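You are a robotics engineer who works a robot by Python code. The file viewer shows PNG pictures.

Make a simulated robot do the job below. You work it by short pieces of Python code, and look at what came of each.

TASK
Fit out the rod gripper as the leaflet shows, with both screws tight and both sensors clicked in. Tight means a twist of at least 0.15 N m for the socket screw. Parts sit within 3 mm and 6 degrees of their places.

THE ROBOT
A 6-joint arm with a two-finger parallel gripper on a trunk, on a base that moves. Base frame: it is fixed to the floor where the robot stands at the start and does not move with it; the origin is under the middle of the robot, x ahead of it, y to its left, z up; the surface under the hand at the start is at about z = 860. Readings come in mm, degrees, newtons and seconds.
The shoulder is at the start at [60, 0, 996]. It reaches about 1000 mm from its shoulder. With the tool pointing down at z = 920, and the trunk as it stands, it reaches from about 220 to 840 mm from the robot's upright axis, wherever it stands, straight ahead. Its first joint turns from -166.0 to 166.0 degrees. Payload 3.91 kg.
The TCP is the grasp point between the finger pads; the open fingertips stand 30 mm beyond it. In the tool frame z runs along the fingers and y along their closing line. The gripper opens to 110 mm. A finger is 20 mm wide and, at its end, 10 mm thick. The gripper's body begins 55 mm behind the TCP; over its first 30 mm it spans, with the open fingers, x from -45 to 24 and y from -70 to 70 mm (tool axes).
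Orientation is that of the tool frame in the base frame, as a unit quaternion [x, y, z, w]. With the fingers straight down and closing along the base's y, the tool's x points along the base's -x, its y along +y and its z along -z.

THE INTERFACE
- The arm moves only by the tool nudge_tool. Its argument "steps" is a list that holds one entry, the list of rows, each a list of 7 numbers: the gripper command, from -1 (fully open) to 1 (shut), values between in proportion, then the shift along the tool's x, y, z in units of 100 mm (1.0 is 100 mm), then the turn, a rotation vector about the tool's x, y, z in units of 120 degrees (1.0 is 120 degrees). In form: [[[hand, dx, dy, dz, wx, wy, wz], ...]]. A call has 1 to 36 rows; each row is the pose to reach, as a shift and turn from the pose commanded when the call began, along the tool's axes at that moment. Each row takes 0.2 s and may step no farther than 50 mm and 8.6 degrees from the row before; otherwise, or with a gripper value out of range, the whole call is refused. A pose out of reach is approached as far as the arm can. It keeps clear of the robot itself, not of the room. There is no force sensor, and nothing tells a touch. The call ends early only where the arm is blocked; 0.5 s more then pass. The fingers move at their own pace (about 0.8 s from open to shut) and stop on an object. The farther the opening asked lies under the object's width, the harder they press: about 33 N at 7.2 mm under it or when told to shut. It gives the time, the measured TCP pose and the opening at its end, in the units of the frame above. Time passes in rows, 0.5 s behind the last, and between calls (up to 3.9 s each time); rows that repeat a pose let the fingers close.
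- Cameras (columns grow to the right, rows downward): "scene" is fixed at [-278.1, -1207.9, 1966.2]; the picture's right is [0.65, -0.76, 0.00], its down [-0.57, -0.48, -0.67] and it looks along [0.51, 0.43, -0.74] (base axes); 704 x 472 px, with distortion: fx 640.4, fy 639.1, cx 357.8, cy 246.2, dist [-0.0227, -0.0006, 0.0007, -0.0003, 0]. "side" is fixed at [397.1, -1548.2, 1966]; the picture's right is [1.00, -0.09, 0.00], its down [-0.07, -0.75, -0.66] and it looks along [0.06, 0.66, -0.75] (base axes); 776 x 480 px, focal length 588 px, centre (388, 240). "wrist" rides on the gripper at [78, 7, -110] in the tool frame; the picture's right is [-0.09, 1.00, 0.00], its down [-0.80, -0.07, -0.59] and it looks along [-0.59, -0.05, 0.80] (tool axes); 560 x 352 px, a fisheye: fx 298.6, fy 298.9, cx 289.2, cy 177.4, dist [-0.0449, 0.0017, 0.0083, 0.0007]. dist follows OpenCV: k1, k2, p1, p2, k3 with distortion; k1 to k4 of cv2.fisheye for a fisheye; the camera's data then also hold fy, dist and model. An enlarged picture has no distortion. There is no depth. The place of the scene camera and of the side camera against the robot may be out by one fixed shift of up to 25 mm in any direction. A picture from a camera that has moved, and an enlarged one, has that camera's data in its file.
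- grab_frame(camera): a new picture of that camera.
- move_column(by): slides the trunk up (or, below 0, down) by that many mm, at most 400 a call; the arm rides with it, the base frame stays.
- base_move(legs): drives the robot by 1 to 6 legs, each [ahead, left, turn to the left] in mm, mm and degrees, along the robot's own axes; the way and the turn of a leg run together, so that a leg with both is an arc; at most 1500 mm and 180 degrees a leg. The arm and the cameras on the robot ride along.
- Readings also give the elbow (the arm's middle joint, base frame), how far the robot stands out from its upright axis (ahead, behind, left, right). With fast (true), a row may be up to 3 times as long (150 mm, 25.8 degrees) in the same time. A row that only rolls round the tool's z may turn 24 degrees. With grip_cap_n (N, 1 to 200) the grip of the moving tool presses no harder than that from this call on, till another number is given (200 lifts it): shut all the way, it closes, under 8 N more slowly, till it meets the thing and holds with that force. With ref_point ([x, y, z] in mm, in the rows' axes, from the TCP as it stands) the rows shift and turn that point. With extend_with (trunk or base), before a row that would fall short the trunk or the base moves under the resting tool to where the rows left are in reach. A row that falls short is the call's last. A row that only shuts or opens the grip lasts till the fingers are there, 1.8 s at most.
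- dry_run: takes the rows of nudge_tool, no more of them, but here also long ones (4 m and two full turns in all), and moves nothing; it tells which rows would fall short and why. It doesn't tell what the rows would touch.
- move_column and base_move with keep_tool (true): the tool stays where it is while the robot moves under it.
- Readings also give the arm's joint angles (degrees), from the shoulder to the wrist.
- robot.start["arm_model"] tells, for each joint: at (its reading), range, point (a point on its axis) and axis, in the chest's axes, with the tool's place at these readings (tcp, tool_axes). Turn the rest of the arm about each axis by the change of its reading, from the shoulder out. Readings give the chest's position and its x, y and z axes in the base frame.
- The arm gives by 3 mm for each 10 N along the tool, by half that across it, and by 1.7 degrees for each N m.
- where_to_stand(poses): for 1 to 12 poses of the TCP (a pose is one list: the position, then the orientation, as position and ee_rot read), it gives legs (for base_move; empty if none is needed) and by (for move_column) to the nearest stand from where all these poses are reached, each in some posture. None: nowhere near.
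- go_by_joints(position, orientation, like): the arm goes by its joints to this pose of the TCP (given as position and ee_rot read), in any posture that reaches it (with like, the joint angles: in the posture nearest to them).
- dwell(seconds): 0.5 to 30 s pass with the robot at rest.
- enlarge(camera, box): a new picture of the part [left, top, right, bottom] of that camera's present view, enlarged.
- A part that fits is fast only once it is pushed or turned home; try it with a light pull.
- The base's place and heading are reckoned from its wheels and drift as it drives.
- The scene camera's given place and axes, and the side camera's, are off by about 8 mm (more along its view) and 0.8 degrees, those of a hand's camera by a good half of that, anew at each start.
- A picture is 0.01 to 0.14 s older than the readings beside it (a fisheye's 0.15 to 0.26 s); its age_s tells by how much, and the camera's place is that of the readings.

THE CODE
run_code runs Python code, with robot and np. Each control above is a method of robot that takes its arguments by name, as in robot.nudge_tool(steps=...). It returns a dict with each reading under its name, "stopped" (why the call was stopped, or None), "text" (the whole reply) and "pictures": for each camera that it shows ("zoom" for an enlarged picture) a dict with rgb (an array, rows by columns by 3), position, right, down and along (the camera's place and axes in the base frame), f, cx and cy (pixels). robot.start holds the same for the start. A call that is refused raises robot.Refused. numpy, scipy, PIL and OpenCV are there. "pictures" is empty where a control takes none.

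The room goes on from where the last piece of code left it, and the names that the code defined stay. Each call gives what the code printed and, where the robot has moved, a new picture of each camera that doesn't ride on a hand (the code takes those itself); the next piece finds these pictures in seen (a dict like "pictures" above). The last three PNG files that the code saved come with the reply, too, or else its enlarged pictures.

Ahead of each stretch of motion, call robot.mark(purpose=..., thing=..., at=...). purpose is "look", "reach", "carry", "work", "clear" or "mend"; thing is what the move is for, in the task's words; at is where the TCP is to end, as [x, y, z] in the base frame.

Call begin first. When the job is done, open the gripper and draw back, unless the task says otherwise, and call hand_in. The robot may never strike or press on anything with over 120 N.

Request:
begin()

```text
The code runs in /workdir/runs/start0.
t: 0.0
position: [509.0, -10.7, 1119.4]
ee_rot: [-0.001, 1.0, 0.0, 0.0]
opening: 109.8
joint angles: [-7.1, 18.9, 0.0, 78.1, 0.0, 83.1, 7.1]
elbow: [150.0, 9.4, 1419.6]
trunk travel left (down, up): [-411.0, 129.0]
robot x, y, heading: [0.2, -0.9, -0.2]
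stands out: [554.0, 280.0, 280.0, 280.0]
chest position: [1.3, -0.3, 996.5]
chest axes: [[1.0, 0.0, -0.0008], [0.0, 1.0, -0.0001], [0.0008, 0.0001, 1.0]]
at 0 s; pictures: scene, side
```

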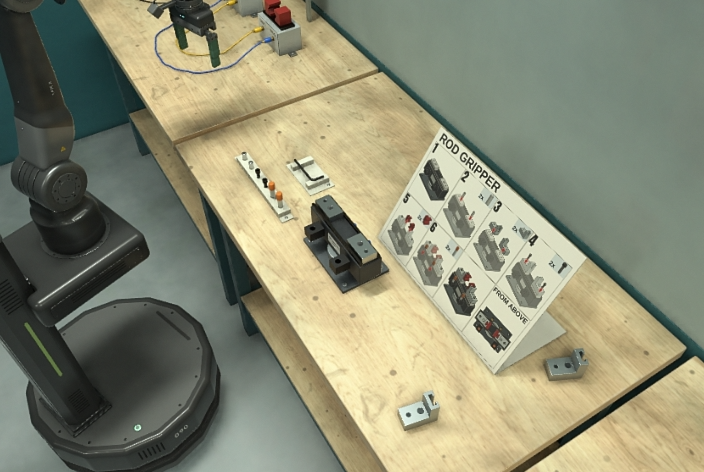

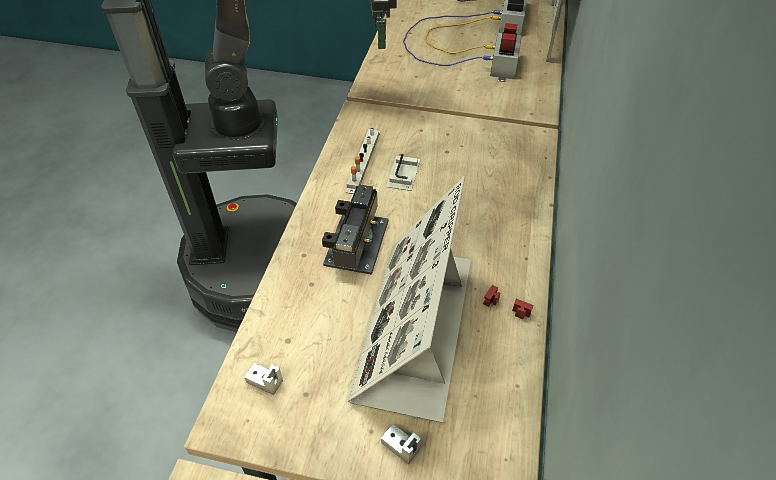

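```python
from PIL import Image
import cv2, json
print(robot.start.keys())
print(robot.start['arm_model'])
def save(p,name):
    Image.fromarray(np.asarray(p['rgb']).astype(np.uint8)).save(name)
def zoom(cam,box,name=None):
    r=robot.enlarge(camera=cam,box=box)
    p=r['pictures']['zoom']
    if name: save(p,name)
    return p
p=zoom('scene',[375,115,595,385],'leaf.png')
print({k:(v if k!='rgb' else v.shape) for k,v in p.items()})
```

```text
dict_keys(['stopped', 'text', 't', 'position', 'ee_rot', 'opening', 'joint angles', 'elbow', 'trunk travel left (down, up)', 'robot x, y, heading', 'stands out', 'chest position', 'chest axes', 'pictures', 'arm_model'])
{'at': [-7.05, 18.86, 0.0, 78.06, 0.0, 83.08, 7.06], 'range': [[-164.0, 164.0], [-84.0, 118.0], [0.0, 0.0], [2.0, 152.0], [-164.0, 164.0], [-115.0, 115.0], [-172.0, 172.0]], 'point': [[59.4, 0.0, -179.8], [59.2, -0.1, 0.2], [100.5, 5.1, 122.3], [149.9, 11.2, 423.3], [257.5, 24.5, 359.9], [506.7, -10.3, 330.5], [506.7, -10.3, 260.5]], 'axis': [[0.0008, 0.0001, -1.0], [-0.1228, 0.9924, 0.0], [0.0, 0.0, 0.0], [-0.1228, 0.9924, 0.0], [0.9853, 0.1219, -0.1198], [-0.1228, 0.9924, -0.0001], [0.0008, 0.0, -1.0]], 'slides': [False, False, False, False, False, False, False], 'tcp': [506.8, -10.3, 125.5], 'tool_axes': [[-1.0, 0.0, -0.0008], [0.0, 1.0, 0.0], [0.0008, 0.0, -1.0]]}
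{'position': array([ -278.1, -1207.9,  1966.2]), 'right': array([ 0.6463, -0.763 ,  0.    ]), 'down': array([-0.5676, -0.4808, -0.6683]), 'along': array([ 0.5099,  0.4319, -0.7439]), 'f': 1116.2, 'cx': 129.3, 'cy': 230.2, 'age_s': 0.087, 'rgb': (474, 704, 3)}
at 0 s; pictures: leaf.png
```

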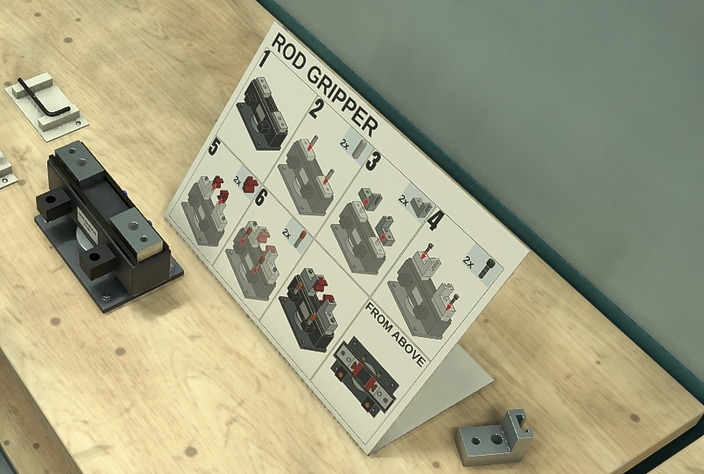

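```python
zoom('scene',[400,150,517,228],'a.png')
zoom('scene',[465,205,582,312],'b.png')
zoom('scene',[380,205,497,295],'c.png')
```

```text
at 0 s; pictures: a.png, b.png, c.png
```

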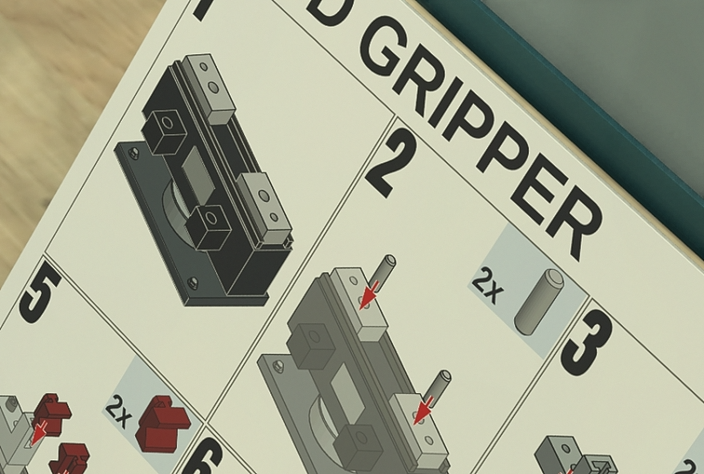

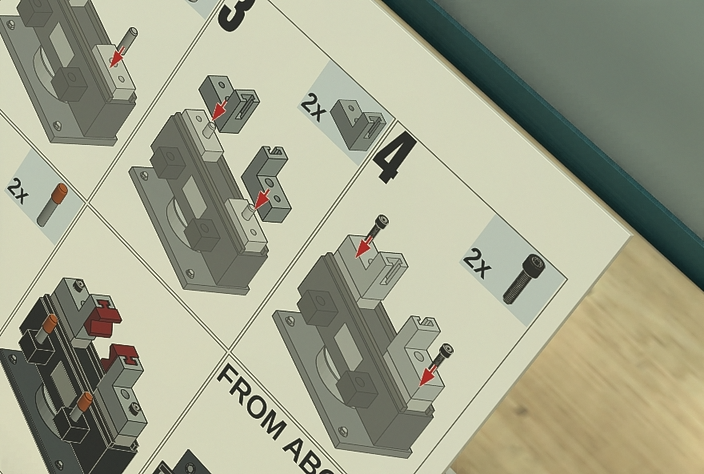

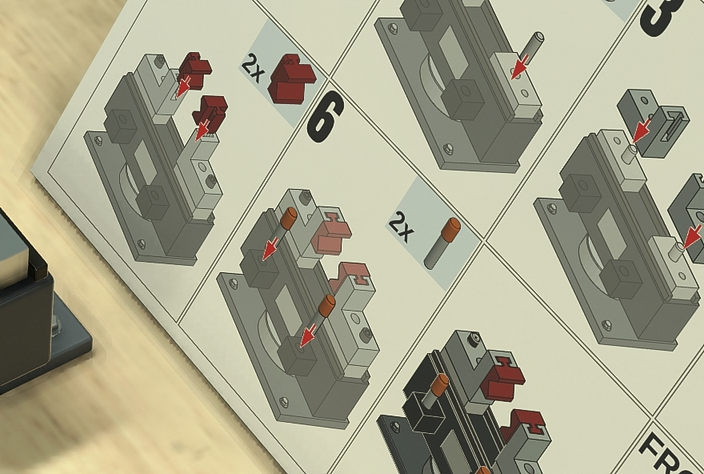

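```python
def proj(p,X):
    X=np.asarray(X,float)-p['position']
    z=X@p['along']
    return np.stack([p['cx']+p['f']*(X@p['right'])/z, p['cy']+p['f']*(X@p['down'])/z],-1)
def ray(p,uv):
    uv=np.asarray(uv,float)
    d=p['along']+p['right']*((uv[...,0:1]-p['cx'])/p['f'])+p['down']*((uv[...,1:2]-p['cy'])/p['f'])
    return d/np.linalg.norm(d,axis=-1,keepdims=True)
def onz(p,uv,z):
    d=ray(p,uv); t=(z-p['position'][2])/d[...,2]
    return p['position']+d*t[...,None]
def tri(obs):
    A=np.zeros((3,3));b=np.zeros(3)
    for p,uv in obs:
        d=ray(p,uv);M=np.eye(3)-np.outer(d,d);A+=M;b+=M@p['position']
    X=np.linalg.solve(A,b)
    return X,[np.round(proj(p,X)-np.array(uv),1) for p,uv in obs]
L=p
cor=np.array([[277,20],[530,250],[368,455],[165,217]],float)
nrm=lambda p,uv:np.stack([(uv[...,0]-p['cx'])/p['f'],(uv[...,1]-p['cy'])/p['f']],-1)
W,H=2000,1400
Hm=cv2.getPerspectiveTransform(np.float32([[0,0],[W,0],[W,H],[0,H]]),np.float32(nrm(L,cor)))
g=np.stack(np.meshgrid(np.arange(W),np.arange(H)),-1).astype(np.float32)
n=cv2.perspectiveTransform(g.reshape(1,-1,2),Hm).reshape(H,W,2)
out=np.zeros((H,W,3),np.uint8)
for x0 in [375,480]:
    for y0 in range(120,380,65):
        q=zoom('scene',[x0,y0,x0+117,y0+78])
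        mx=(n[...,0]*q['f']+q['cx']).astype(np.float32);my=(n[...,1]*q['f']+q['cy']).astype(np.float32)
        m=(mx>1)&(mx<q['rgb'].shape[1]-2)&(my>1)&(my<q['rgb'].shape[0]-2)
        o=cv2.remap(np.asarray(q['rgb']).astype(np.uint8),mx,my,cv2.INTER_CUBIC)
        out[m]=o[m]
Image.fromarray(out[150:800]).save('a.png');Image.fromarray(out[740:]).save('b.png')
```

```text
at 0 s; pictures: a.png, b.png
```

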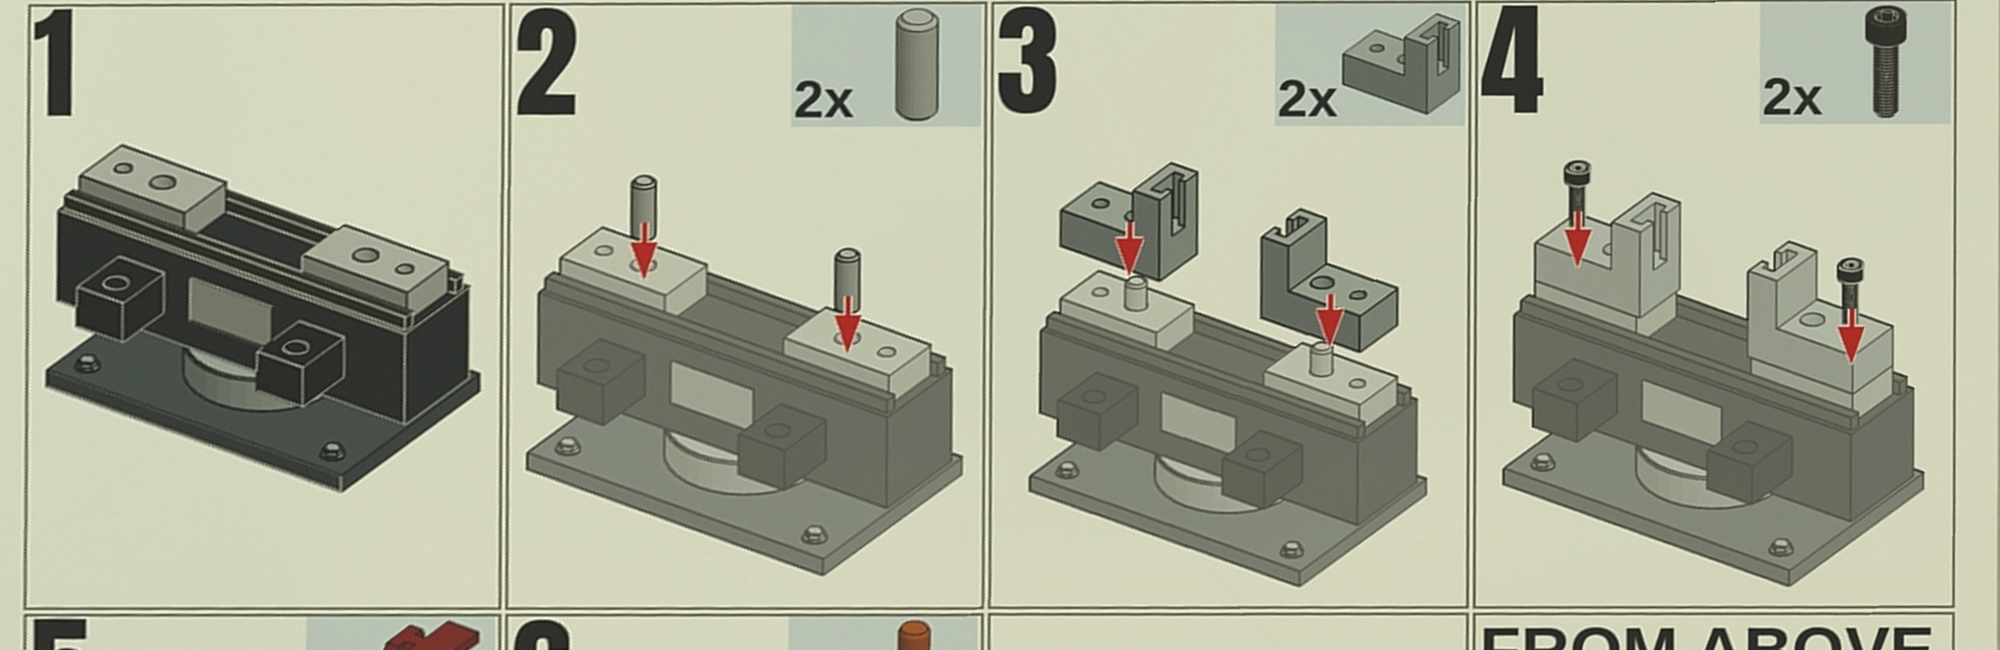

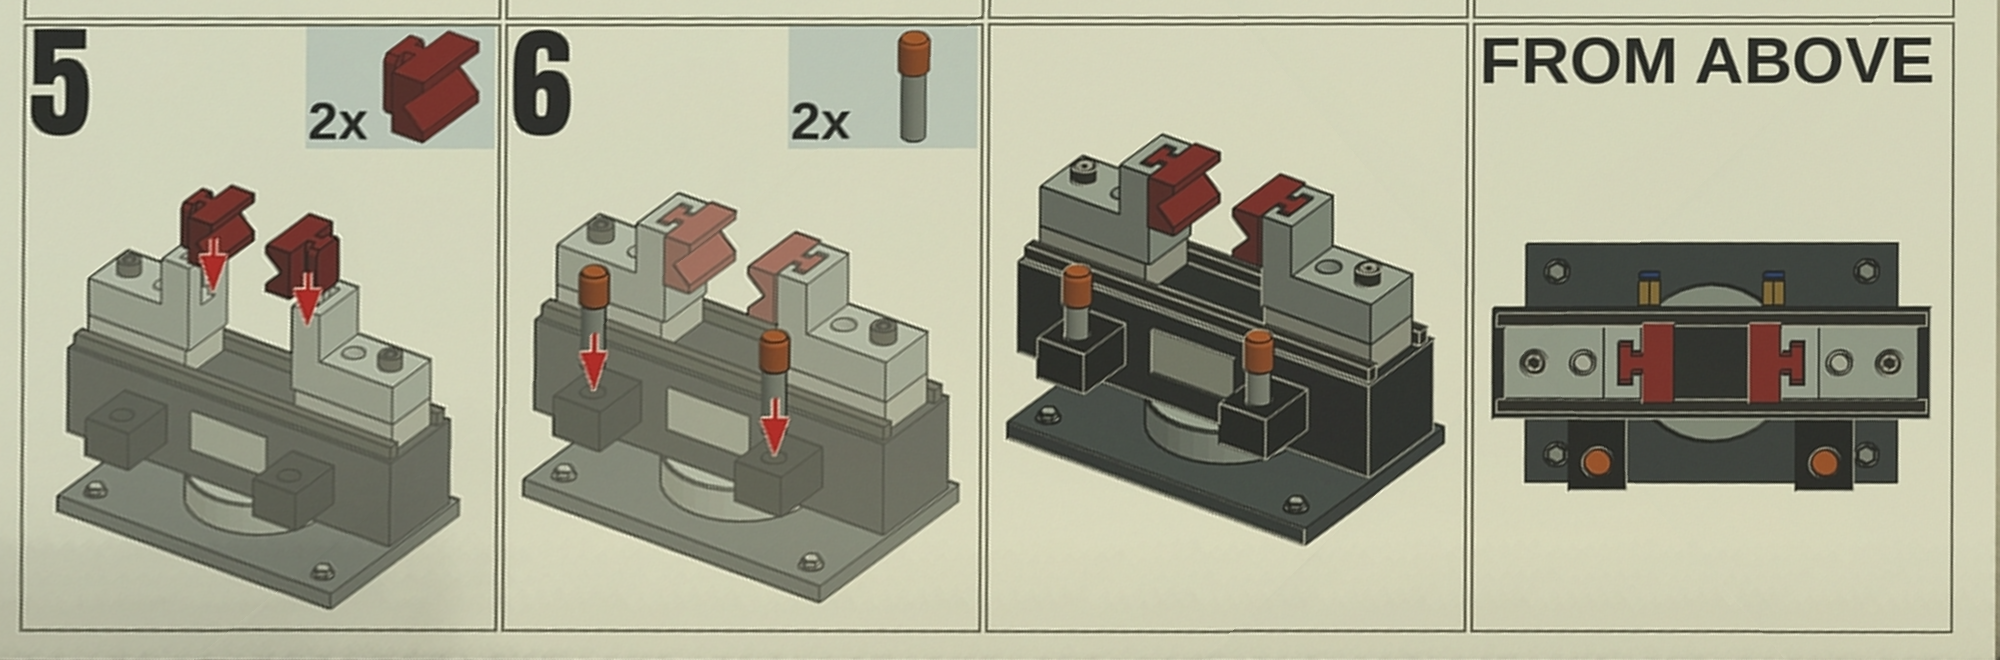

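```python
Z={}
Z['sc_rack']=zoom('scene',[225,145,342,223],'a.png')
Z['sc_body']=zoom('scene',[275,190,425,295],'b.png')
Z['sc_j1']=zoom('scene',[365,372,482,450],'c.png')
```

```text
at 0 s; pictures: a.png, b.png, c.png
```

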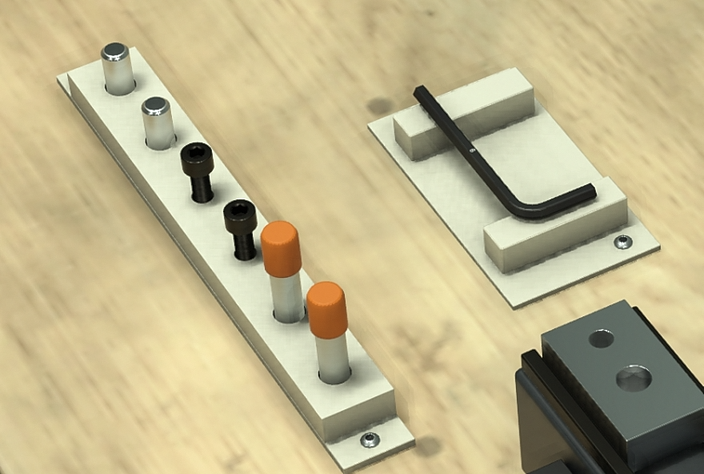

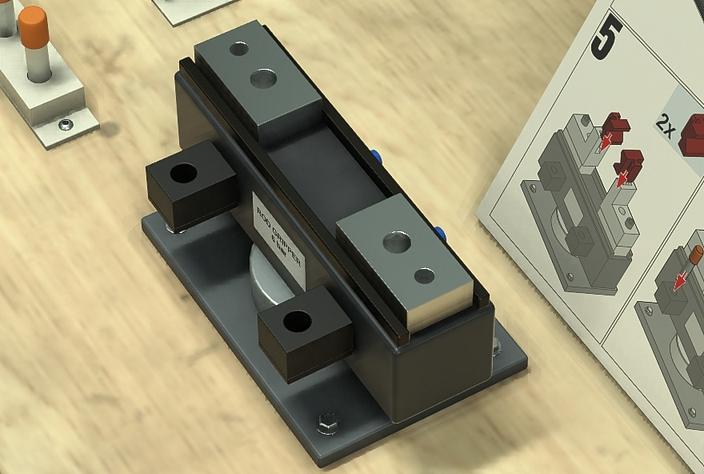

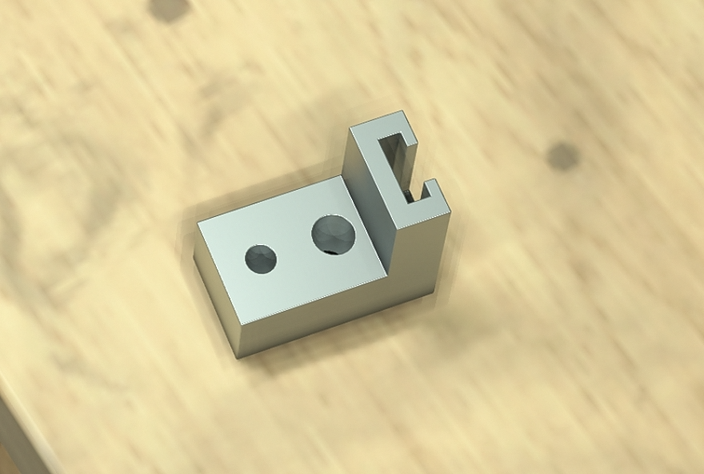

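```python
Z['si_rack']=zoom('side',[320,120,449,200],'a.png')
Z['si_body']=zoom('side',[285,180,435,280],'b.png')
Z['si_j1']=zoom('side',[200,338,329,418],'c.png')
```

```text
at 0 s; pictures: a.png, b.png, c.png
```

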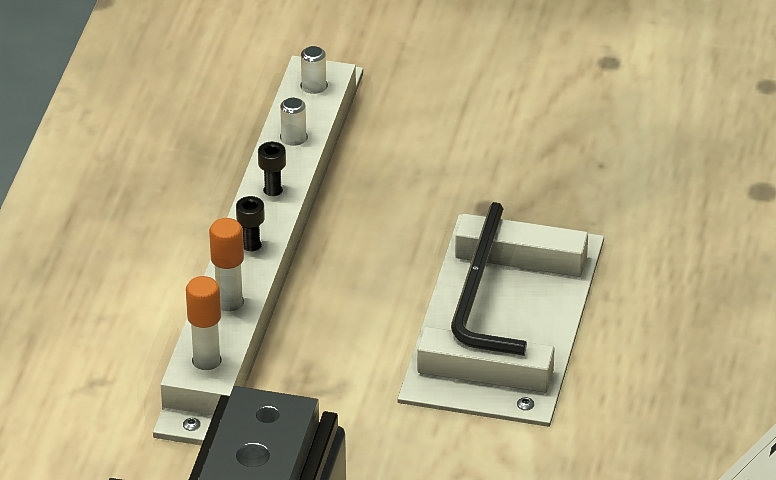

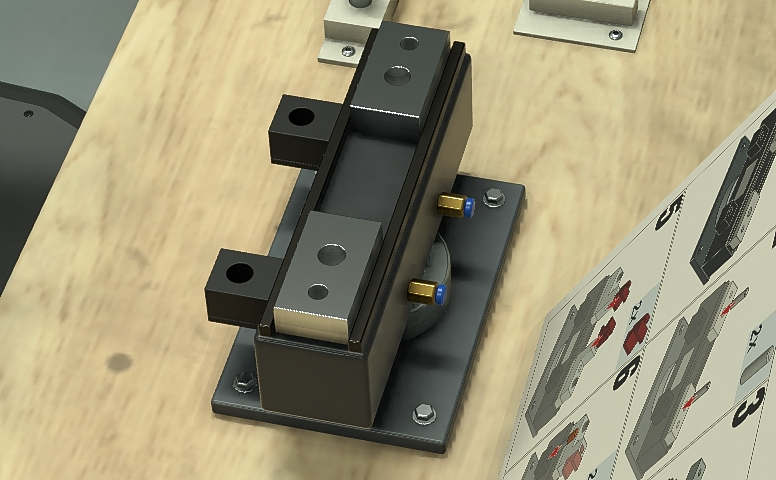

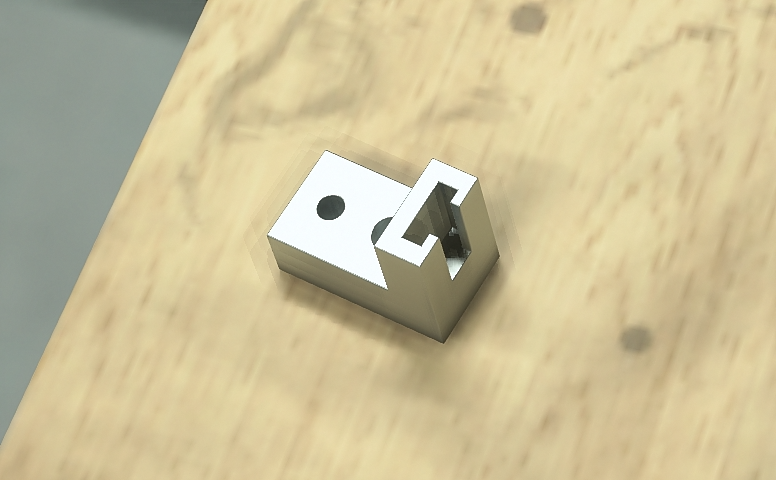

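```python
Z['si_pads']=zoom('side',[445,262,574,342],'a.png')
Z['si_j2']=zoom('side',[340,400,469,480],'b.png')
Z['sc_j2']=zoom('scene',[510,325,627,403],'c.png')
```

```text
at 0 s; pictures: a.png, b.png, c.png
```

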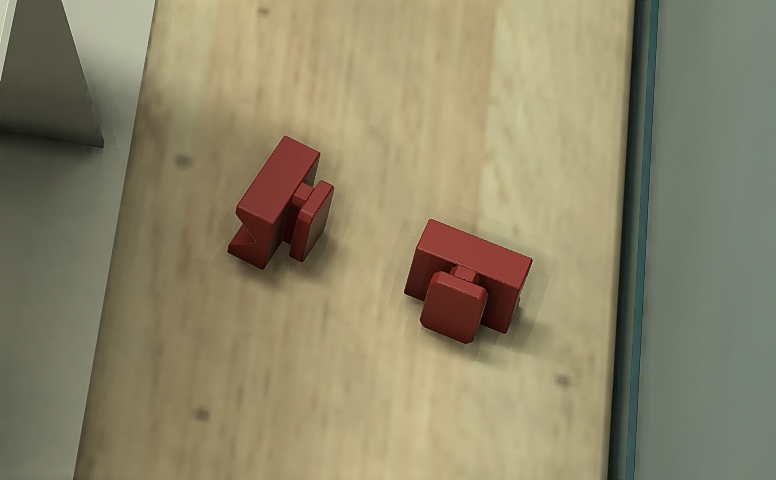

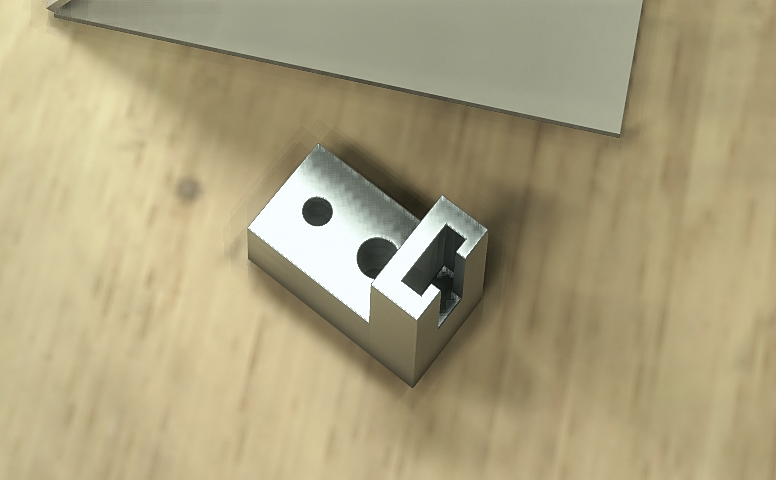

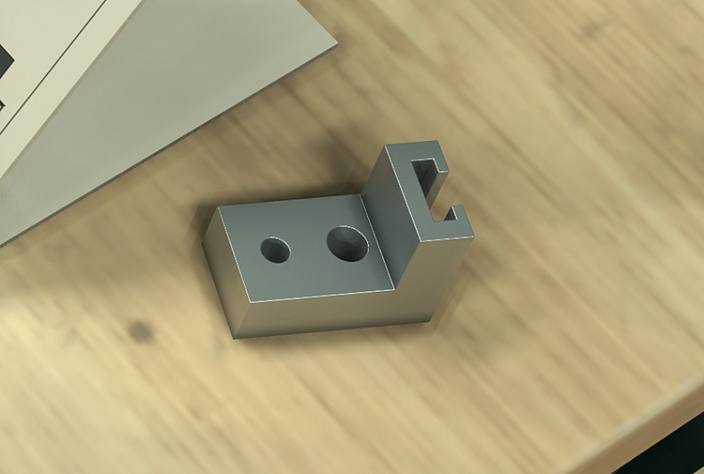

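```python
np.set_printoptions(precision=2,suppress=True,linewidth=160)
F={
'pin1':('rack',(115,50),(313,53)),'pin2':('rack',(155,104),(293,104)),
'scr1':('rack',(196,152),(271,150)),'scr2':('rack',(239,209),(250,205)),
'sen1':('rack',(279,232),(226,228)),'sen2':('rack',(325,293),(202.5,286)),
'rackscrew':('rack',(370,438),(191,423)),'keyscrew':('rack',(623,240),(526,402)),
'rk_a':('rack',(323,418),(161,383)),'rk_c':('rack',(68,72),(292,56)),'rk_d':('rack',(136,47),(355,64)),
'rkp':('rack',(344,470),(153,434)),
'keyL':('rack',(419,90),(497,206)),'keyS':('rack',(594,191),(525,348)),'keyB':('rack',(521,210),(460,333)),
'kp1':('rack',(514,306),(398,400)),'kp2':('rack',(660,247),(549,423)),
'kb1':('rack',(503,250),(417,349)),'kb2':('rack',(627,196),(553,346)),'kb3':('rack',(411,137),(456,235)),'kb4':('rack',(534,88),(587,250)),'kb5':('rack',(516,67),(588,231)),
'hS1':('body',(239,48),(409.5,43.5)),'hP1':('body',(263.5,78),(397.5,75.5)),'hP2':('body',(397,242),(332,254.5)),'hS2':('body',(424,275.5),(318,291.5)),
'hN1':('body',(183,173),(301,116.5)),'hN2':('body',(297.5,321),(240,272.5)),
'c1a':('body',(194,47),(379,22)),'c1b':('body',(258,20),(449,30)),'c1c':('body',(321,97),(419,116)),'c1d':('body',(257,124),(350,106)),
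'c2a':('body',(336,222),(310,211)),'c2b':('body',(399,193),(382,220)),'c2c':('body',(473,281),(347,319)),'c2d':('body',(408,311),(274,308)),
'pl1':('body',(319,461),(211,403)),'pl2':('body',(527,361),(444,446)),
'j1a':('j1',(197,223),(326,150)),'j1b':('j1',(241,325),(267,235)),'j1b0':('j1',(238,358),(280,269)),'j1c0':('j1',(434,293),(444,343)),'j1ct':('j1',(451,210),(419,266)),'j1dt':('j1',(403,110),(478,178)),'j1et':('j1',(350,127),(433,158)),'j1ft':('j1',(397,228),(375,248)),'j1s':('j1',(261,259),(331,207)),'j1f':('j1',(387,275),(388,290)),
'j2a':('j2',(219,207),(318,144)),'j2b':('j2',(251,302),(248,229)),'j2b0':('j2',(234,339),(249,259)),'j2c0':('j2',(430,321),(414,387)),'j2ct':('j2',(473,236),(417,320)),'j2dt':('j2',(438,140),(488,231)),'j2et':('j2',(386,144),(443,196)),'j2ft':('j2',(421,241),(371,284)),'j2s':('j2',(275.5,250),(317.5,211)),'j2f':('j2',(395,289),(369,323)),
}
P0={}
for k,(n_,a,b) in F.items():
    X,e=tri([(Z['sc_'+n_],a),(Z['si_'+n_],b)]);P0[k]=X;print(k,X,e)
r=robot.grab_frame(camera='wrist');w=r['pictures']['wrist'];print({k:(v if k!='rgb' else v.shape) for k,v in w.items()});save(w,'a.png')
Z['sc_h']=zoom('scene',[140,0,257,78],'b.png')
Z['si_h']=zoom('side',[320,0,449,80],'c.png')
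```

```text
pin1 [ 473.28 -208.49  934.85] [array([10.5, 32.2]), array([  5.9, -28.8])]
pin2 [ 461.43 -244.58  933.91] [array([10.4, 32. ]), array([  6. , -28.7])]
scr1 [ 448.99 -282.11  938.06] [array([10.4, 32. ]), array([  6.1, -28.7])]
scr2 [ 437.28 -318.49  937.04] [array([10.5, 32.1]), array([  6.3, -28.8])]
sen1 [ 425.15 -355.61  955.78] [array([10.4, 31.8]), array([  6.4, -28.5])]
sen2 [ 413.01 -392.48  955.28] [array([10.4, 31.5]), array([  6.5, -28.3])]
rackscrew [ 404.51 -418.67  900.15] [array([10.9, 32.3]), array([  7., -29.])]
keyscrew [ 552.33 -416.32  898.18] [array([10. , 30.9]), array([  7. , -28.9])]
rk_a [ 392.43 -406.66  913.18] [array([10.5, 31.3]), array([  6.7, -28. ])]
rk_c [ 464.44 -186.08  916.44] [array([10.6, 32.2]), array([  5.8, -28.7])]
rk_d [ 493.92 -195.53  916.58] [array([10.1, 31.3]), array([  5.8, -28.1])]
rkp [ 387.65 -421.02  897.25] [array([11.1, 32.6]), array([  7.1, -29.1])]
keyL [ 550.71 -304.99  916.72] [array([ 9.9, 31.1]), array([  6.4, -28.7])]
keyS [ 553.1  -400.45  915.35] [array([ 9.7, 30.3]), array([  6.7, -28.2])]
keyB [ 525.92 -385.86  914.26] [array([10.5, 32.3]), array([  7. , -29.9])]
kp1 [ 496.38 -408.3   896.78] [array([10.5, 31.8]), array([  7. , -29.3])]
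kp2 [ 561.19 -428.27  895.64] [array([ 9.7, 30.1]), array([  6.9, -28.2])]
kb1 [ 505.87 -394.26  912.78] [array([ 9.8, 30.4]), array([  6.6, -27.9])]
kb2 [ 563.81 -406.62  914.98] [array([ 5.8, 19. ]), array([  4.5, -17.6])]
kb3 [ 530.43 -319.61  913.14] [array([ 9.8, 30.8]), array([  6.4, -28.2])]
kb4 [ 588.78 -333.49  910.36] [array([ 8.7, 28. ]), array([  6.1, -26. ])]
kb5 [ 590.72 -322.05  912.99] [array([ 9.4, 30.2]), array([  6.5, -28.1])]
hS1 [ 434.75 -515.68  993.72] [array([ 7.7, 23.6]), array([  5.6, -23. ])]
hP1 [ 427.41 -538.04  993.54] [array([ 7.7, 23.4]), array([  5.7, -22.9])]
hP2 [ 389.97 -652.87  991.26] [array([ 8.2, 23.6]), array([  6.3, -23.2])]
hS2 [ 382.56 -675.03  990.94] [array([ 8.4, 23.9]), array([  6.5, -23.5])]
hN1 [ 378.22 -529.45  961.03] [array([ 8.1, 24. ]), array([  5.9, -23.1])]
hN2 [ 345.23 -631.47  959.48] [array([ 8.5, 24.1]), array([  6.4, -23.3])]
c1a [ 420.4  -499.63  994.76] [array([ 7.8, 23.9]), array([  5.6, -23.2])]
c1b [ 454.88 -509.59  994.73] [array([ 7.2, 22.2]), array([  5.3, -21.8])]
c1c [ 436.22 -566.65  992.79] [array([ 7.6, 23.1]), array([  5.8, -22.7])]
c1d [ 403.09 -555.92  992.58] [array([ 8.1, 24.2]), array([  5.9, -23.6])]
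c2a [ 380.83 -624.29  991.76] [array([ 8.3, 24.1]), array([  6.3, -23.5])]
c2b [ 414.33 -633.28  990.97] [array([ 7.6, 22.4]), array([  5.9, -22.1])]
c2c [ 395.01 -693.07  990.33] [array([ 8.1, 22.9]), array([  6.4, -22.7])]
c2d [ 362.01 -682.97  990.59] [array([ 8.6, 24.2]), array([  6.6, -23.7])]
pl1 [ 326.04 -660.18  897.76] [array([ 8.9, 24.3]), array([  6.9, -23.4])]
pl2 [ 437.84 -695.01  895.17] [array([ 8.5, 23.3]), array([  6.7, -23.5])]
j1a [ 184.09 -916.92  909.65] [array([16.3, 38.9]), array([ 13.1, -34.5])]
j1b [ 166.63 -947.05  909.46] [array([17.2, 40.2]), array([ 14. , -35.6])]
j1b0 [ 167.07 -947.36  887.02] [array([17.5, 40.9]), array([ 14.3, -36.3])]
j1c0 [ 222.85 -979.09  885.6 ] [array([17.3, 38.8]), array([ 13.6, -35.8])]
j1ct [ 222.45 -979.19  938.92] [array([17.4, 39.2]), array([ 13.7, -36.1])]
j1dt [ 240.08 -949.06  938.66] [array([16.3, 37.7]), array([ 12.8, -34.8])]
j1et [ 225.17 -940.48  938.94] [array([16.3, 38. ]), array([ 12.8, -34.7])]
j1ft [ 207.93 -970.58  937.84] [array([17.8, 40.4]), array([ 14.1, -36.8])]
j1s [ 187.15 -938.7   909.68] [array([16.8, 39.3]), array([ 13.5, -35.1])]
j1f [ 207.58 -970.3   908.76] [array([17.6, 39.9]), array([ 13.9, -36.3])]
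j2a [  452.41 -1069.28   905.9 ] [array([17. , 34.1]), array([ 11.5, -36.7])]
j2b [  428.35 -1094.36   905.44] [array([18.2, 35.5]), array([ 12.2, -38.1])]
j2b0 [  428.52 -1094.21   882.05] [array([18.2, 35.3]), array([ 12.2, -38. ])]
j2c0 [  475.78 -1138.74   881.3 ] [array([18.5, 34.2]), array([ 11.7, -38.4])]
j2ct [  475.21 -1138.52   933.52] [array([18.6, 34.5]), array([ 11.9, -38.9])]
j2dt [  499.48 -1113.84   934.41] [array([17.6, 33.8]), array([ 11.4, -37.9])]
j2et [  487.19 -1101.99   934.78] [array([17.4, 33.8]), array([ 11.4, -37.5])]
j2ft [  462.64 -1126.95   934.27] [array([18.1, 34.2]), array([ 11.8, -38. ])]
j2s [  450.24 -1090.83   905.57] [array([17.5, 34.3]), array([ 11.7, -37.2])]
j2f [  462.72 -1126.66   904.51] [array([18.6, 34.9]), array([ 12. , -38.8])]
{'position': array([ 429.4,   -2.6, 1232.1]), 'right': array([0.09, 1.  , 0.  ]), 'down': array([ 0.8 , -0.07,  0.59]), 'along': array([ 0.59, -0.05, -0.8 ]), 'f': 298.6, 'cx': 289.2, 'cy': 177.4, 'fy': 298.9, 'dist': array([-0.04,  0.  ,  0.01,  0.  ]), 'model': 'fisheye', 'age_s': 0.212, 'rgb': (352, 560, 3)}
at 0 s; pictures: a.png, b.png, c.png
```

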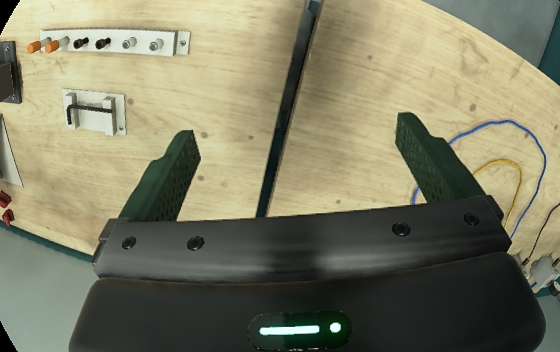

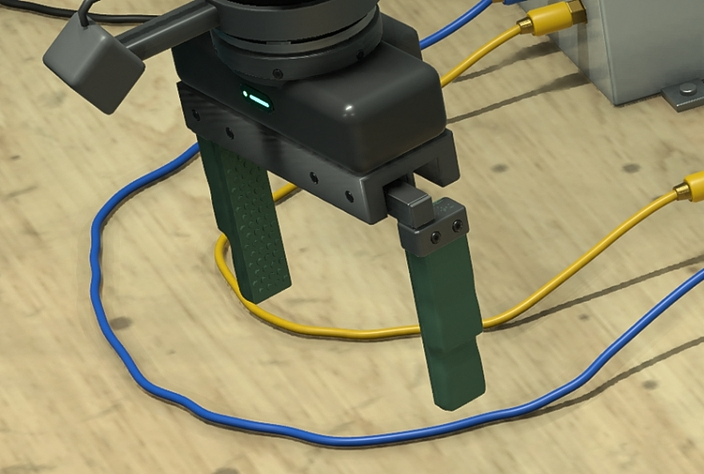

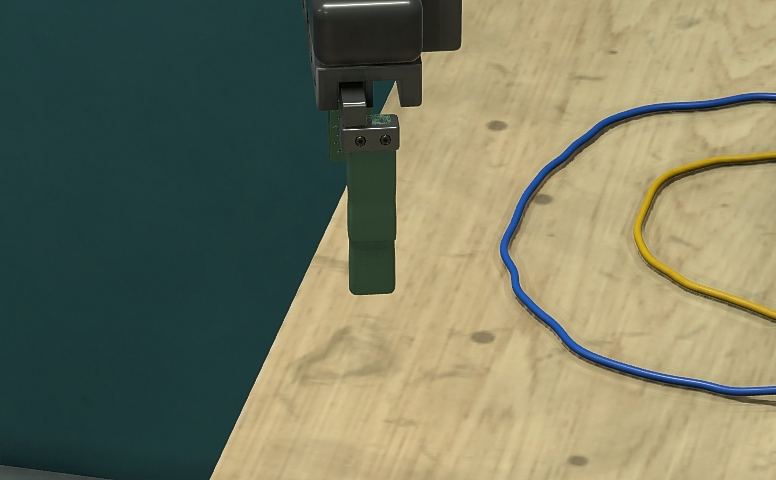

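```python
np.set_printoptions(precision=4,suppress=True,linewidth=160)
print({k:v for k,v in r.items() if k!='pictures'})
print({k:(v if k!='rgb' else v.shape) for k,v in w.items()})
Z['w0_rack']=zoom('wrist',[15,15,205,135],'a.png')
Z['w0_f1']=zoom('wrist',[130,115,224,174],'b.png')
Z['w0_f2']=zoom('wrist',[370,100,464,159],'c.png')
print({k:(v if k!='rgb' else v.shape) for k,v in Z['w0_rack'].items()})
```

```text
{'stopped': None, 'text': 'taken', 'taken': ''}
{'position': array([ 429.4,   -2.6, 1232.1]), 'right': array([0.0876, 0.9961, 0.0003]), 'down': array([ 0.8012, -0.0706,  0.5942]), 'along': array([ 0.592 , -0.0518, -0.8043]), 'f': 298.6, 'cx': 289.2, 'cy': 177.4, 'fy': 298.9, 'dist': array([-0.0449,  0.0017,  0.0083,  0.0007]), 'model': 'fisheye', 'age_s': 0.212, 'rgb': (352, 560, 3)}
{'position': array([ 429.4,   -2.6, 1232.1]), 'right': array([0.0876, 0.9961, 0.0003]), 'down': array([ 0.8012, -0.0706,  0.5942]), 'along': array([ 0.592 , -0.0518, -0.8043]), 'f': 393.0, 'cx': 675.0, 'cy': 508.6, 'age_s': 0.212, 'rgb': (560, 560, 3)}
at 0 s; pictures: a.png, b.png, c.png
```

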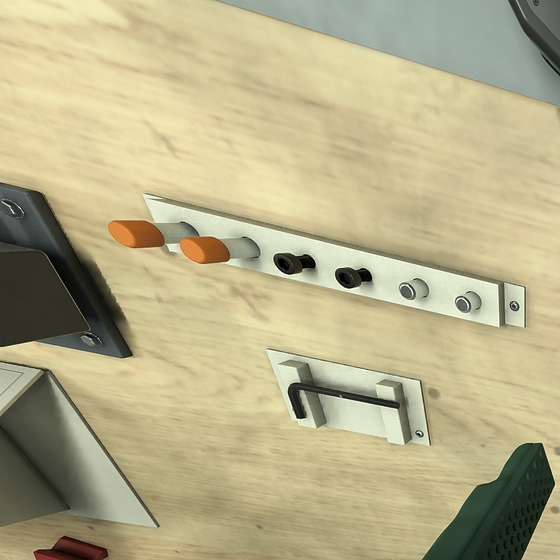

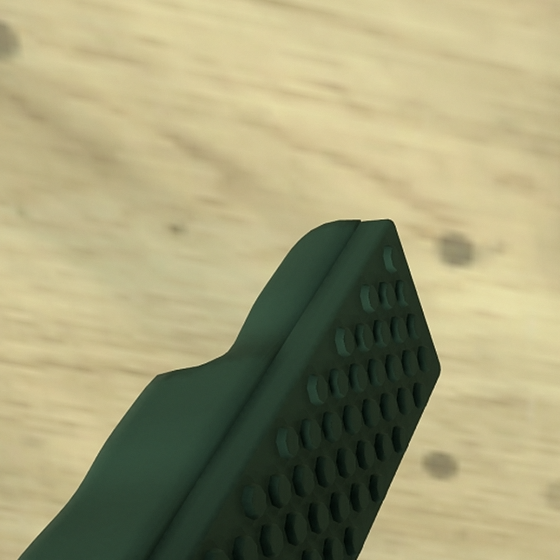

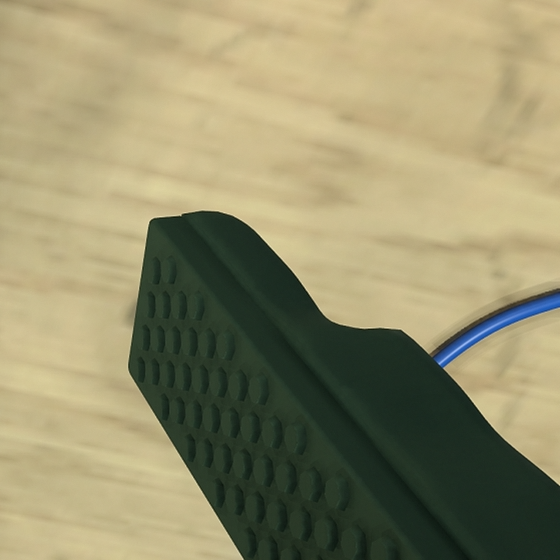

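```python
from scipy.spatial.transform import Rotation as Rot
from scipy.optimize import least_squares
def camR(p): return np.stack([p['right'],p['down'],p['along']],1)
def adj(p,d):
    q=dict(p);R=Rot.from_rotvec(np.radians(d[3:6])).as_matrix()@camR(p)
    q['position']=p['position']+d[:3];q['right'],q['down'],q['along']=R.T
    return q
OBS=[]
for k,(n_,a,b) in F.items():
    if k in('kb2','kb4','c1b'):continue
    OBS+= [('sc',Z['sc_'+n_],k,a,1.0),('si',Z['si_'+n_],k,b,1.0)]
for k,uv in dict(pin1=(463,303),pin2=(408,291),scr1=(344,277),scr2=(284,263),sen1=(191,249),sen2=(120,233),rk_d=(499,327),keyL=(398,405)).items():
    OBS.append(('w',Z['w0_rack'],k,uv,1.0))
tcp0=np.array(robot.start['position']);R0=Rot.from_quat(robot.start['ee_rot']).as_matrix()
T=lambda v:tcp0+R0@np.array(v,float)
KN=[('w',Z['w0_f1'],T([10,-55,30]),(390,219),4),('w',Z['w0_f1'],T([-10,-55,30]),(441,374),4),('w',Z['w0_f2'],T([10,55,30]),(151,218),4),('w',Z['w0_f2'],T([-10,55,30]),(128,372),4),
('sc',Z['sc_h'],T([10,55,30]),(256,304),2),('sc',Z['sc_h'],T([-10,55,30]),(291,287),2),('sc',Z['sc_h'],T([10,-64,30]),(447,411),3),('sc',Z['sc_h'],T([-10,-64,30]),(484,396),3),
('si',Z['si_h'],T([10,-64,30]),(349,294),3),('si',Z['si_h'],T([-10,-64,30]),(395,294),3)]
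names=sorted({o[2] for o in OBS});ix={k:i for i,k in enumerate(names)}
level=[['pin1','pin2'],['scr1','scr2'],['sen1','sen2'],['rk_a','rk_c','rk_d'],['hS1','hP1','hP2','hS2','c1a','c1c','c1d','c2a','c2b','c2c','c2d'],['j1a','j1b','j1s','j1f','j2a','j2b','j2s','j2f'],['j1ct','j1dt','j1et','j1ft','j2ct','j2dt','j2et','j2ft'],['j1b0','j1c0','j2b0','j2c0'],['rkp','kp1','kp2']]
def res(x):
    D={'sc':x[:6],'si':x[6:12],'w':x[12:18]};sh=x[18:21];P=x[21:].reshape(-1,3);r_=[]
    cache={}
    def cam(c,p):
        if id(p) not in cache: cache[id(p)]=adj(p,D[c])
        return cache[id(p)]
    for c,p,k,uv,s in OBS: r_+=list((proj(cam(c,p),P[ix[k]])-uv)/s)
    for c,p,X,uv,s in KN: r_+=list((proj(cam(c,p),X)-uv)/s)
    for gp in level:
        z=np.array([P[ix[k]][2] for k in gp]);r_+=list((z-z.mean())/0.4)
    r_+=list((x[:3]-sh)/8)+list(x[3:6]/0.8)+list((x[6:9]-sh)/8)+list(x[9:12]/0.8)+list(x[12:15]/4)+list(x[15:18]/0.5)+list(sh/15)
    return np.array(r_)
x0=np.r_[np.zeros(21),np.array([P0[k] for k in names]).ravel()]
s=least_squares(res,x0,loss='soft_l1')
np.set_printoptions(precision=2)
x=s.x;print(x[:6],x[6:12],x[12:18],x[18:21],s.cost)
P1={k:x[21:].reshape(-1,3)[ix[k]] for k in names}
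for k in names:print(k,P1[k])
rr=res(x);print(rr[2*len(OBS)-16:2*len(OBS)+20])
DC={'sc':x[:6].copy(),'si':x[6:12].copy()}
Z['sc_all']=zoom('scene',[0,0,704,472],'a.png');Z['si_all']=zoom('side',[0,0,776,480],'b.png');Z['sc_leg']=zoom('scene',[120,100,440,472],'c.png')
```

```text
[-16.35  14.24   0.16  -0.82   0.53   0.02] [ -5.99  16.23 -10.49   0.06  -0.01  -0.25] [ 4.78 -4.84 -4.39 -0.03  0.01 -0.24] [-9.29 13.74 -4.18] 22.821413355704767
c1a [ 416.26 -473.06  960.92]
c1c [ 431.71 -542.75  960.84]
c1d [ 397.99 -531.66  960.76]
c2a [ 375.08 -601.7   960.8 ]
c2b [ 408.98 -611.49  960.77]
c2c [ 389.09 -672.61  960.8 ]
c2d [ 355.61 -661.98  960.77]
hN1 [ 372.82 -504.08  927.5 ]
hN2 [ 338.74 -608.87  927.68]
hP1 [ 423.   -513.07  960.87]
hP2 [ 384.22 -631.15  960.81]
hS1 [ 430.54 -490.2   960.84]
hS2 [ 376.58 -653.84  960.82]
j1a [ 173.49 -900.88  881.52]
j1b [ 155.67 -931.51  881.59]
j1b0 [ 156.03 -931.81  858.31]
j1c0 [ 212.52 -964.74  858.22]
j1ct [ 212.53 -964.38  912.05]
j1dt [ 230.43 -933.88  911.86]
j1et [ 215.34 -925.01  911.86]
j1f [ 197.19 -955.53  881.59]
j1ft [ 197.67 -955.69  911.73]
j1s [ 176.57 -923.06  881.64]
j2a [  444.6  -1057.68   881.69]
j2b [  420.11 -1083.12   881.66]
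j2b0 [  420.09 -1083.15   858.16]
j2c0 [  467.58 -1128.55   858.25]
j2ct [  467.11 -1128.14   911.75]
j2dt [  491.87 -1103.09   911.89]
j2et [  479.59 -1090.98   911.92]
j2f [  454.56 -1116.12   881.61]
j2ft [  454.61 -1116.27   911.9 ]
j2s [  442.28 -1079.59   881.71]
kb1 [ 503.2  -366.08  876.13]
kb3 [ 528.7  -289.13  875.16]
kb5 [ 590.01 -292.21  875.22]
keyB [ 523.68 -357.33  877.51]
keyL [ 549.11 -274.75  879.18]
keyS [ 551.19 -372.84  879.02]
keyscrew [ 550.26 -389.21  861.69]
kp1 [ 493.45 -380.35  859.83]
kp2 [ 558.99 -401.96  859.76]
pin1 [ 471.38 -172.97  894.75]
pin2 [ 459.16 -210.43  894.65]
pl1 [ 318.81 -638.54  865.01]
pl2 [ 432.12 -675.23  863.65]
rackscrew [ 399.89 -390.23  863.17]
rk_a [ 387.77 -377.55  875.96]
rk_c [ 462.33 -150.17  875.89]
rk_d [ 492.62 -159.81  875.87]
rkp [ 382.79 -392.29  859.88]
scr1 [ 446.21 -249.15  899.45]
scr2 [ 434.03 -286.81  899.28]
sen1 [ 421.35 -325.29  919.34]
sen2 [ 408.88 -363.26  919.39]
[-0.09  0.67 -0.17 -0.37  0.09 -0.02 -0.17 -0.13 -0.    0.36  0.14 -0.27 -0.35 -0.52  0.37  0.36  0.09 -0.51  0.24  0.09 -0.11 -0.18 -0.17  0.84 -0.46  1.08
  0.83 -0.47  0.08  0.63  0.26 -1.53 -0.03  0.15 -0.87 -0.59]
at 0 s; pictures: a.png, b.png, c.png
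```

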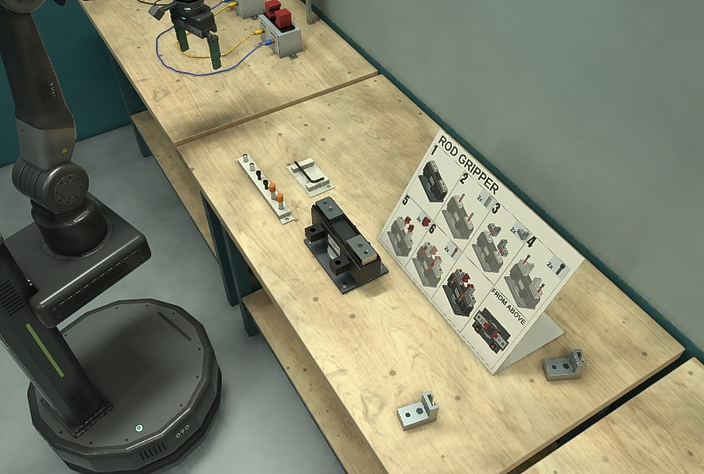

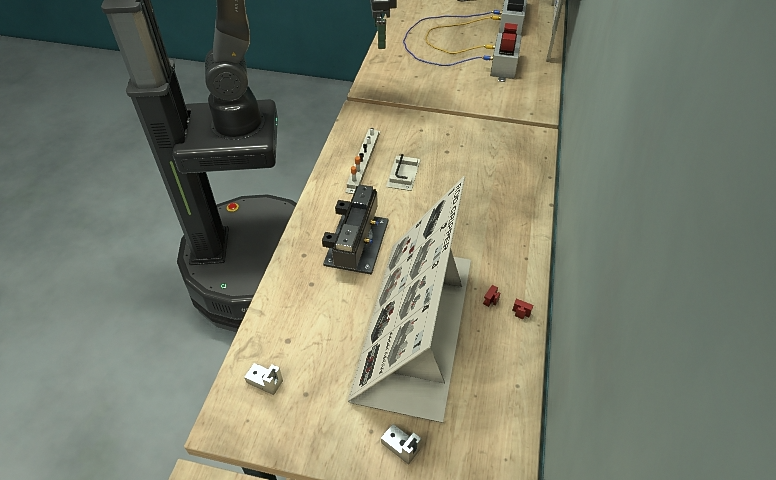

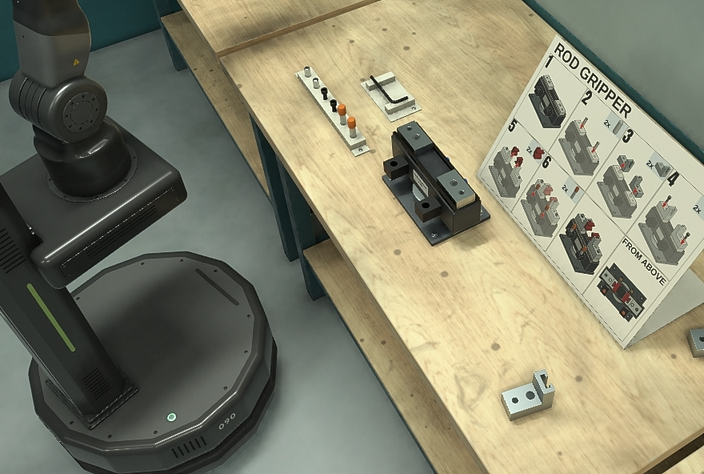

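```python
sc=adj(Z['sc_all'],DC['sc']);si=adj(Z['si_all'],DC['si'])
zt=858.2
for uv in [(348,99),(187,446),(558,127),(539,470)]: print('edge si',onz(si,uv,zt))
for uv in [(175,145),(385,470),(381,73),(684,347)]: print('edge sc',onz(sc,uv,zt))
Lp=adj(L,DC['sc'])
print('leaf TL',tri([(Lp,(277,20)),(si,(463,177))]));print('leaf TR',tri([(Lp,(530,250)),(si,(431,347))]));print('leaf BR',tri([(Lp,(368,455)),(si,(348,401))]));print('BL',onz(Lp,(165,217),zt))
print('back',onz(si,(443,420),zt),onz(si,(471,260),zt))
pp=adj(Z['si_pads'],DC['si'])
# pad heights from vertical edges
for top,bot in [((272,224),(263,269)),((520,289),(506,333)),((416,248),(404,292)),((237,210),(228,251))]:
    B=onz(pp,bot,zt);hs=np.arange(10,45,0.1);e=[np.linalg.norm(proj(pp,B+[0,0,h])-top) for h in hs];print(B,hs[np.argmin(e)],min(e))
for nm,pts in dict(A=[(285,136),(320,152),(272,224),(237,208),(320,180),(334,185)],B=[(430,219),(533,259),(520,289),(416,248),(438,271),(484,288)]).items():
    print(nm,onz(pp,np.array(pts,float),zt+27))
# legs/shelf
lg=adj(Z['sc_leg'],DC['sc'])
print('leg foot',onz(lg,(310,299),0),onz(lg,(290,261),0))
for z in(150,200,250,300):print(z,onz(lg,(303,252),z),onz(lg,(430,470),z))
```

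```text
edge si [410.05  30.55 858.2 ]
edge si [   51.95 -1054.45   858.2 ]
edge si [1029.11 -169.15  858.2 ]
edge si [  706.26 -1160.74   858.2 ]
edge sc [402.86  34.28 858.2 ]
edge sc [  75.84 -950.93  858.2 ]
edge sc [1027.46 -173.99  858.2 ]
edge sc [  671.82 -1257.23   858.2 ]
leaf TL (array([ 630.15, -646.34, 1127.95]), [array([0.3, 1.2]), array([ 0.2, -0.7])])
leaf TR (array([  507.08, -1039.74,  1121.59]), [array([-0.3, -0.6]), array([-0.1,  0.4])])
leaf BR (array([ 360.82, -994.38,  863.19]), [array([-0.3, -0.7]), array([-0.1,  0.4])])
BL [ 492.57 -596.1   858.2 ]
back [  544.41 -1048.21   858.2 ] [ 674.27 -653.19  858.2 ]
[ 688.63 -792.05  858.2 ] 28.799999999999933 1.210280541368165
[ 772.58 -828.77  858.2 ] 28.499999999999936 0.307339803946297
[ 739.11 -807.23  858.2 ] 28.299999999999933 0.41626023380074895
[ 677.14 -782.7   858.2 ] 26.39999999999994 0.2392258938542023
A [[ 702.14 -750.91  885.2 ]
 [ 713.72 -759.56  885.2 ]
 [ 688.79 -790.64  885.2 ]
 [ 677.31 -782.24  885.2 ]
 [ 710.9  -772.42  885.2 ]
 [ 715.62 -775.18  885.2 ]]
B [[ 747.74 -793.84  885.2 ]
 [ 781.25 -815.08  885.2 ]
 [ 773.11 -827.7   885.2 ]
 [ 739.49 -806.24  885.2 ]
 [ 745.13 -817.09  885.2 ]
 [ 760.1  -826.04  885.2 ]]
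leg foot [426.23 -66.34   0.  ] [479.65  76.82   0.  ]
150 [464.73 -24.65 150.  ] [ 231.46 -697.53  150.  ]
200 [443.84 -56.83 200.  ] [ 216.98 -711.19  200.  ]
250 [422.94 -89.01 250.  ] [ 202.5  -724.84  250.  ]
300 [ 402.04 -121.19  300.  ] [ 188.03 -738.5   300.  ]
at 0 s; pictures: none, as the robot has not moved
```

```python
psi=np.radians(-18.1)
def ns(X,psi_=None):
    a=psi if psi_ is None else psi_
    X=np.asarray(X,float);c,s_=np.cos(a),np.sin(a)
    return np.stack([c*X[...,0]+s_*X[...,1], s_*X[...,0]-c*X[...,1]]+([X[...,2]] if X.shape[-1]==3 else []),-1)
for k in ['pin1','pin2','scr1','scr2','sen1','sen2','hS1','hP1','hP2','hS2','hN1','hN2','c1a','c1c','c1d','c2a','c2b','c2c','c2d']:print(k,ns(P1[k]))
Z['sc_wall']=zoom('scene',[560,220,704,400],'a.png')
Z['si_wall']=zoom('side',[400,130,600,430],'b.png')
Z['sc_base']=zoom('scene',[10,180,330,472],'c.png')
```

```text
pin1 [501.79  17.97 894.75]
pin2 [501.81  57.37 894.65]
scr1 [501.54  98.19 899.45]
scr2 [501.66 137.78 899.28]
sen1 [501.56 178.29 919.34]
sen2 [501.5  218.26 919.39]
hS1 [561.53 332.19 960.84]
hP1 [561.46 356.26 960.87]
hP2 [561.29 480.55 960.81]
hS2 [561.08 504.49 960.82]
hN1 [510.98 363.31 927.5 ]
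hN2 [511.14 473.5  927.68]
c1a [542.63 320.32 960.92]
c1c [578.97 381.78 960.84]
c1d [543.47 381.71 960.76]
c2a [543.46 455.4  960.8 ]
c2b [578.72 454.17 960.77]
c2c [578.8  518.45 960.8 ]
c2d [543.68 518.74 960.77]
at 0 s; pictures: a.png, b.png, c.png
```

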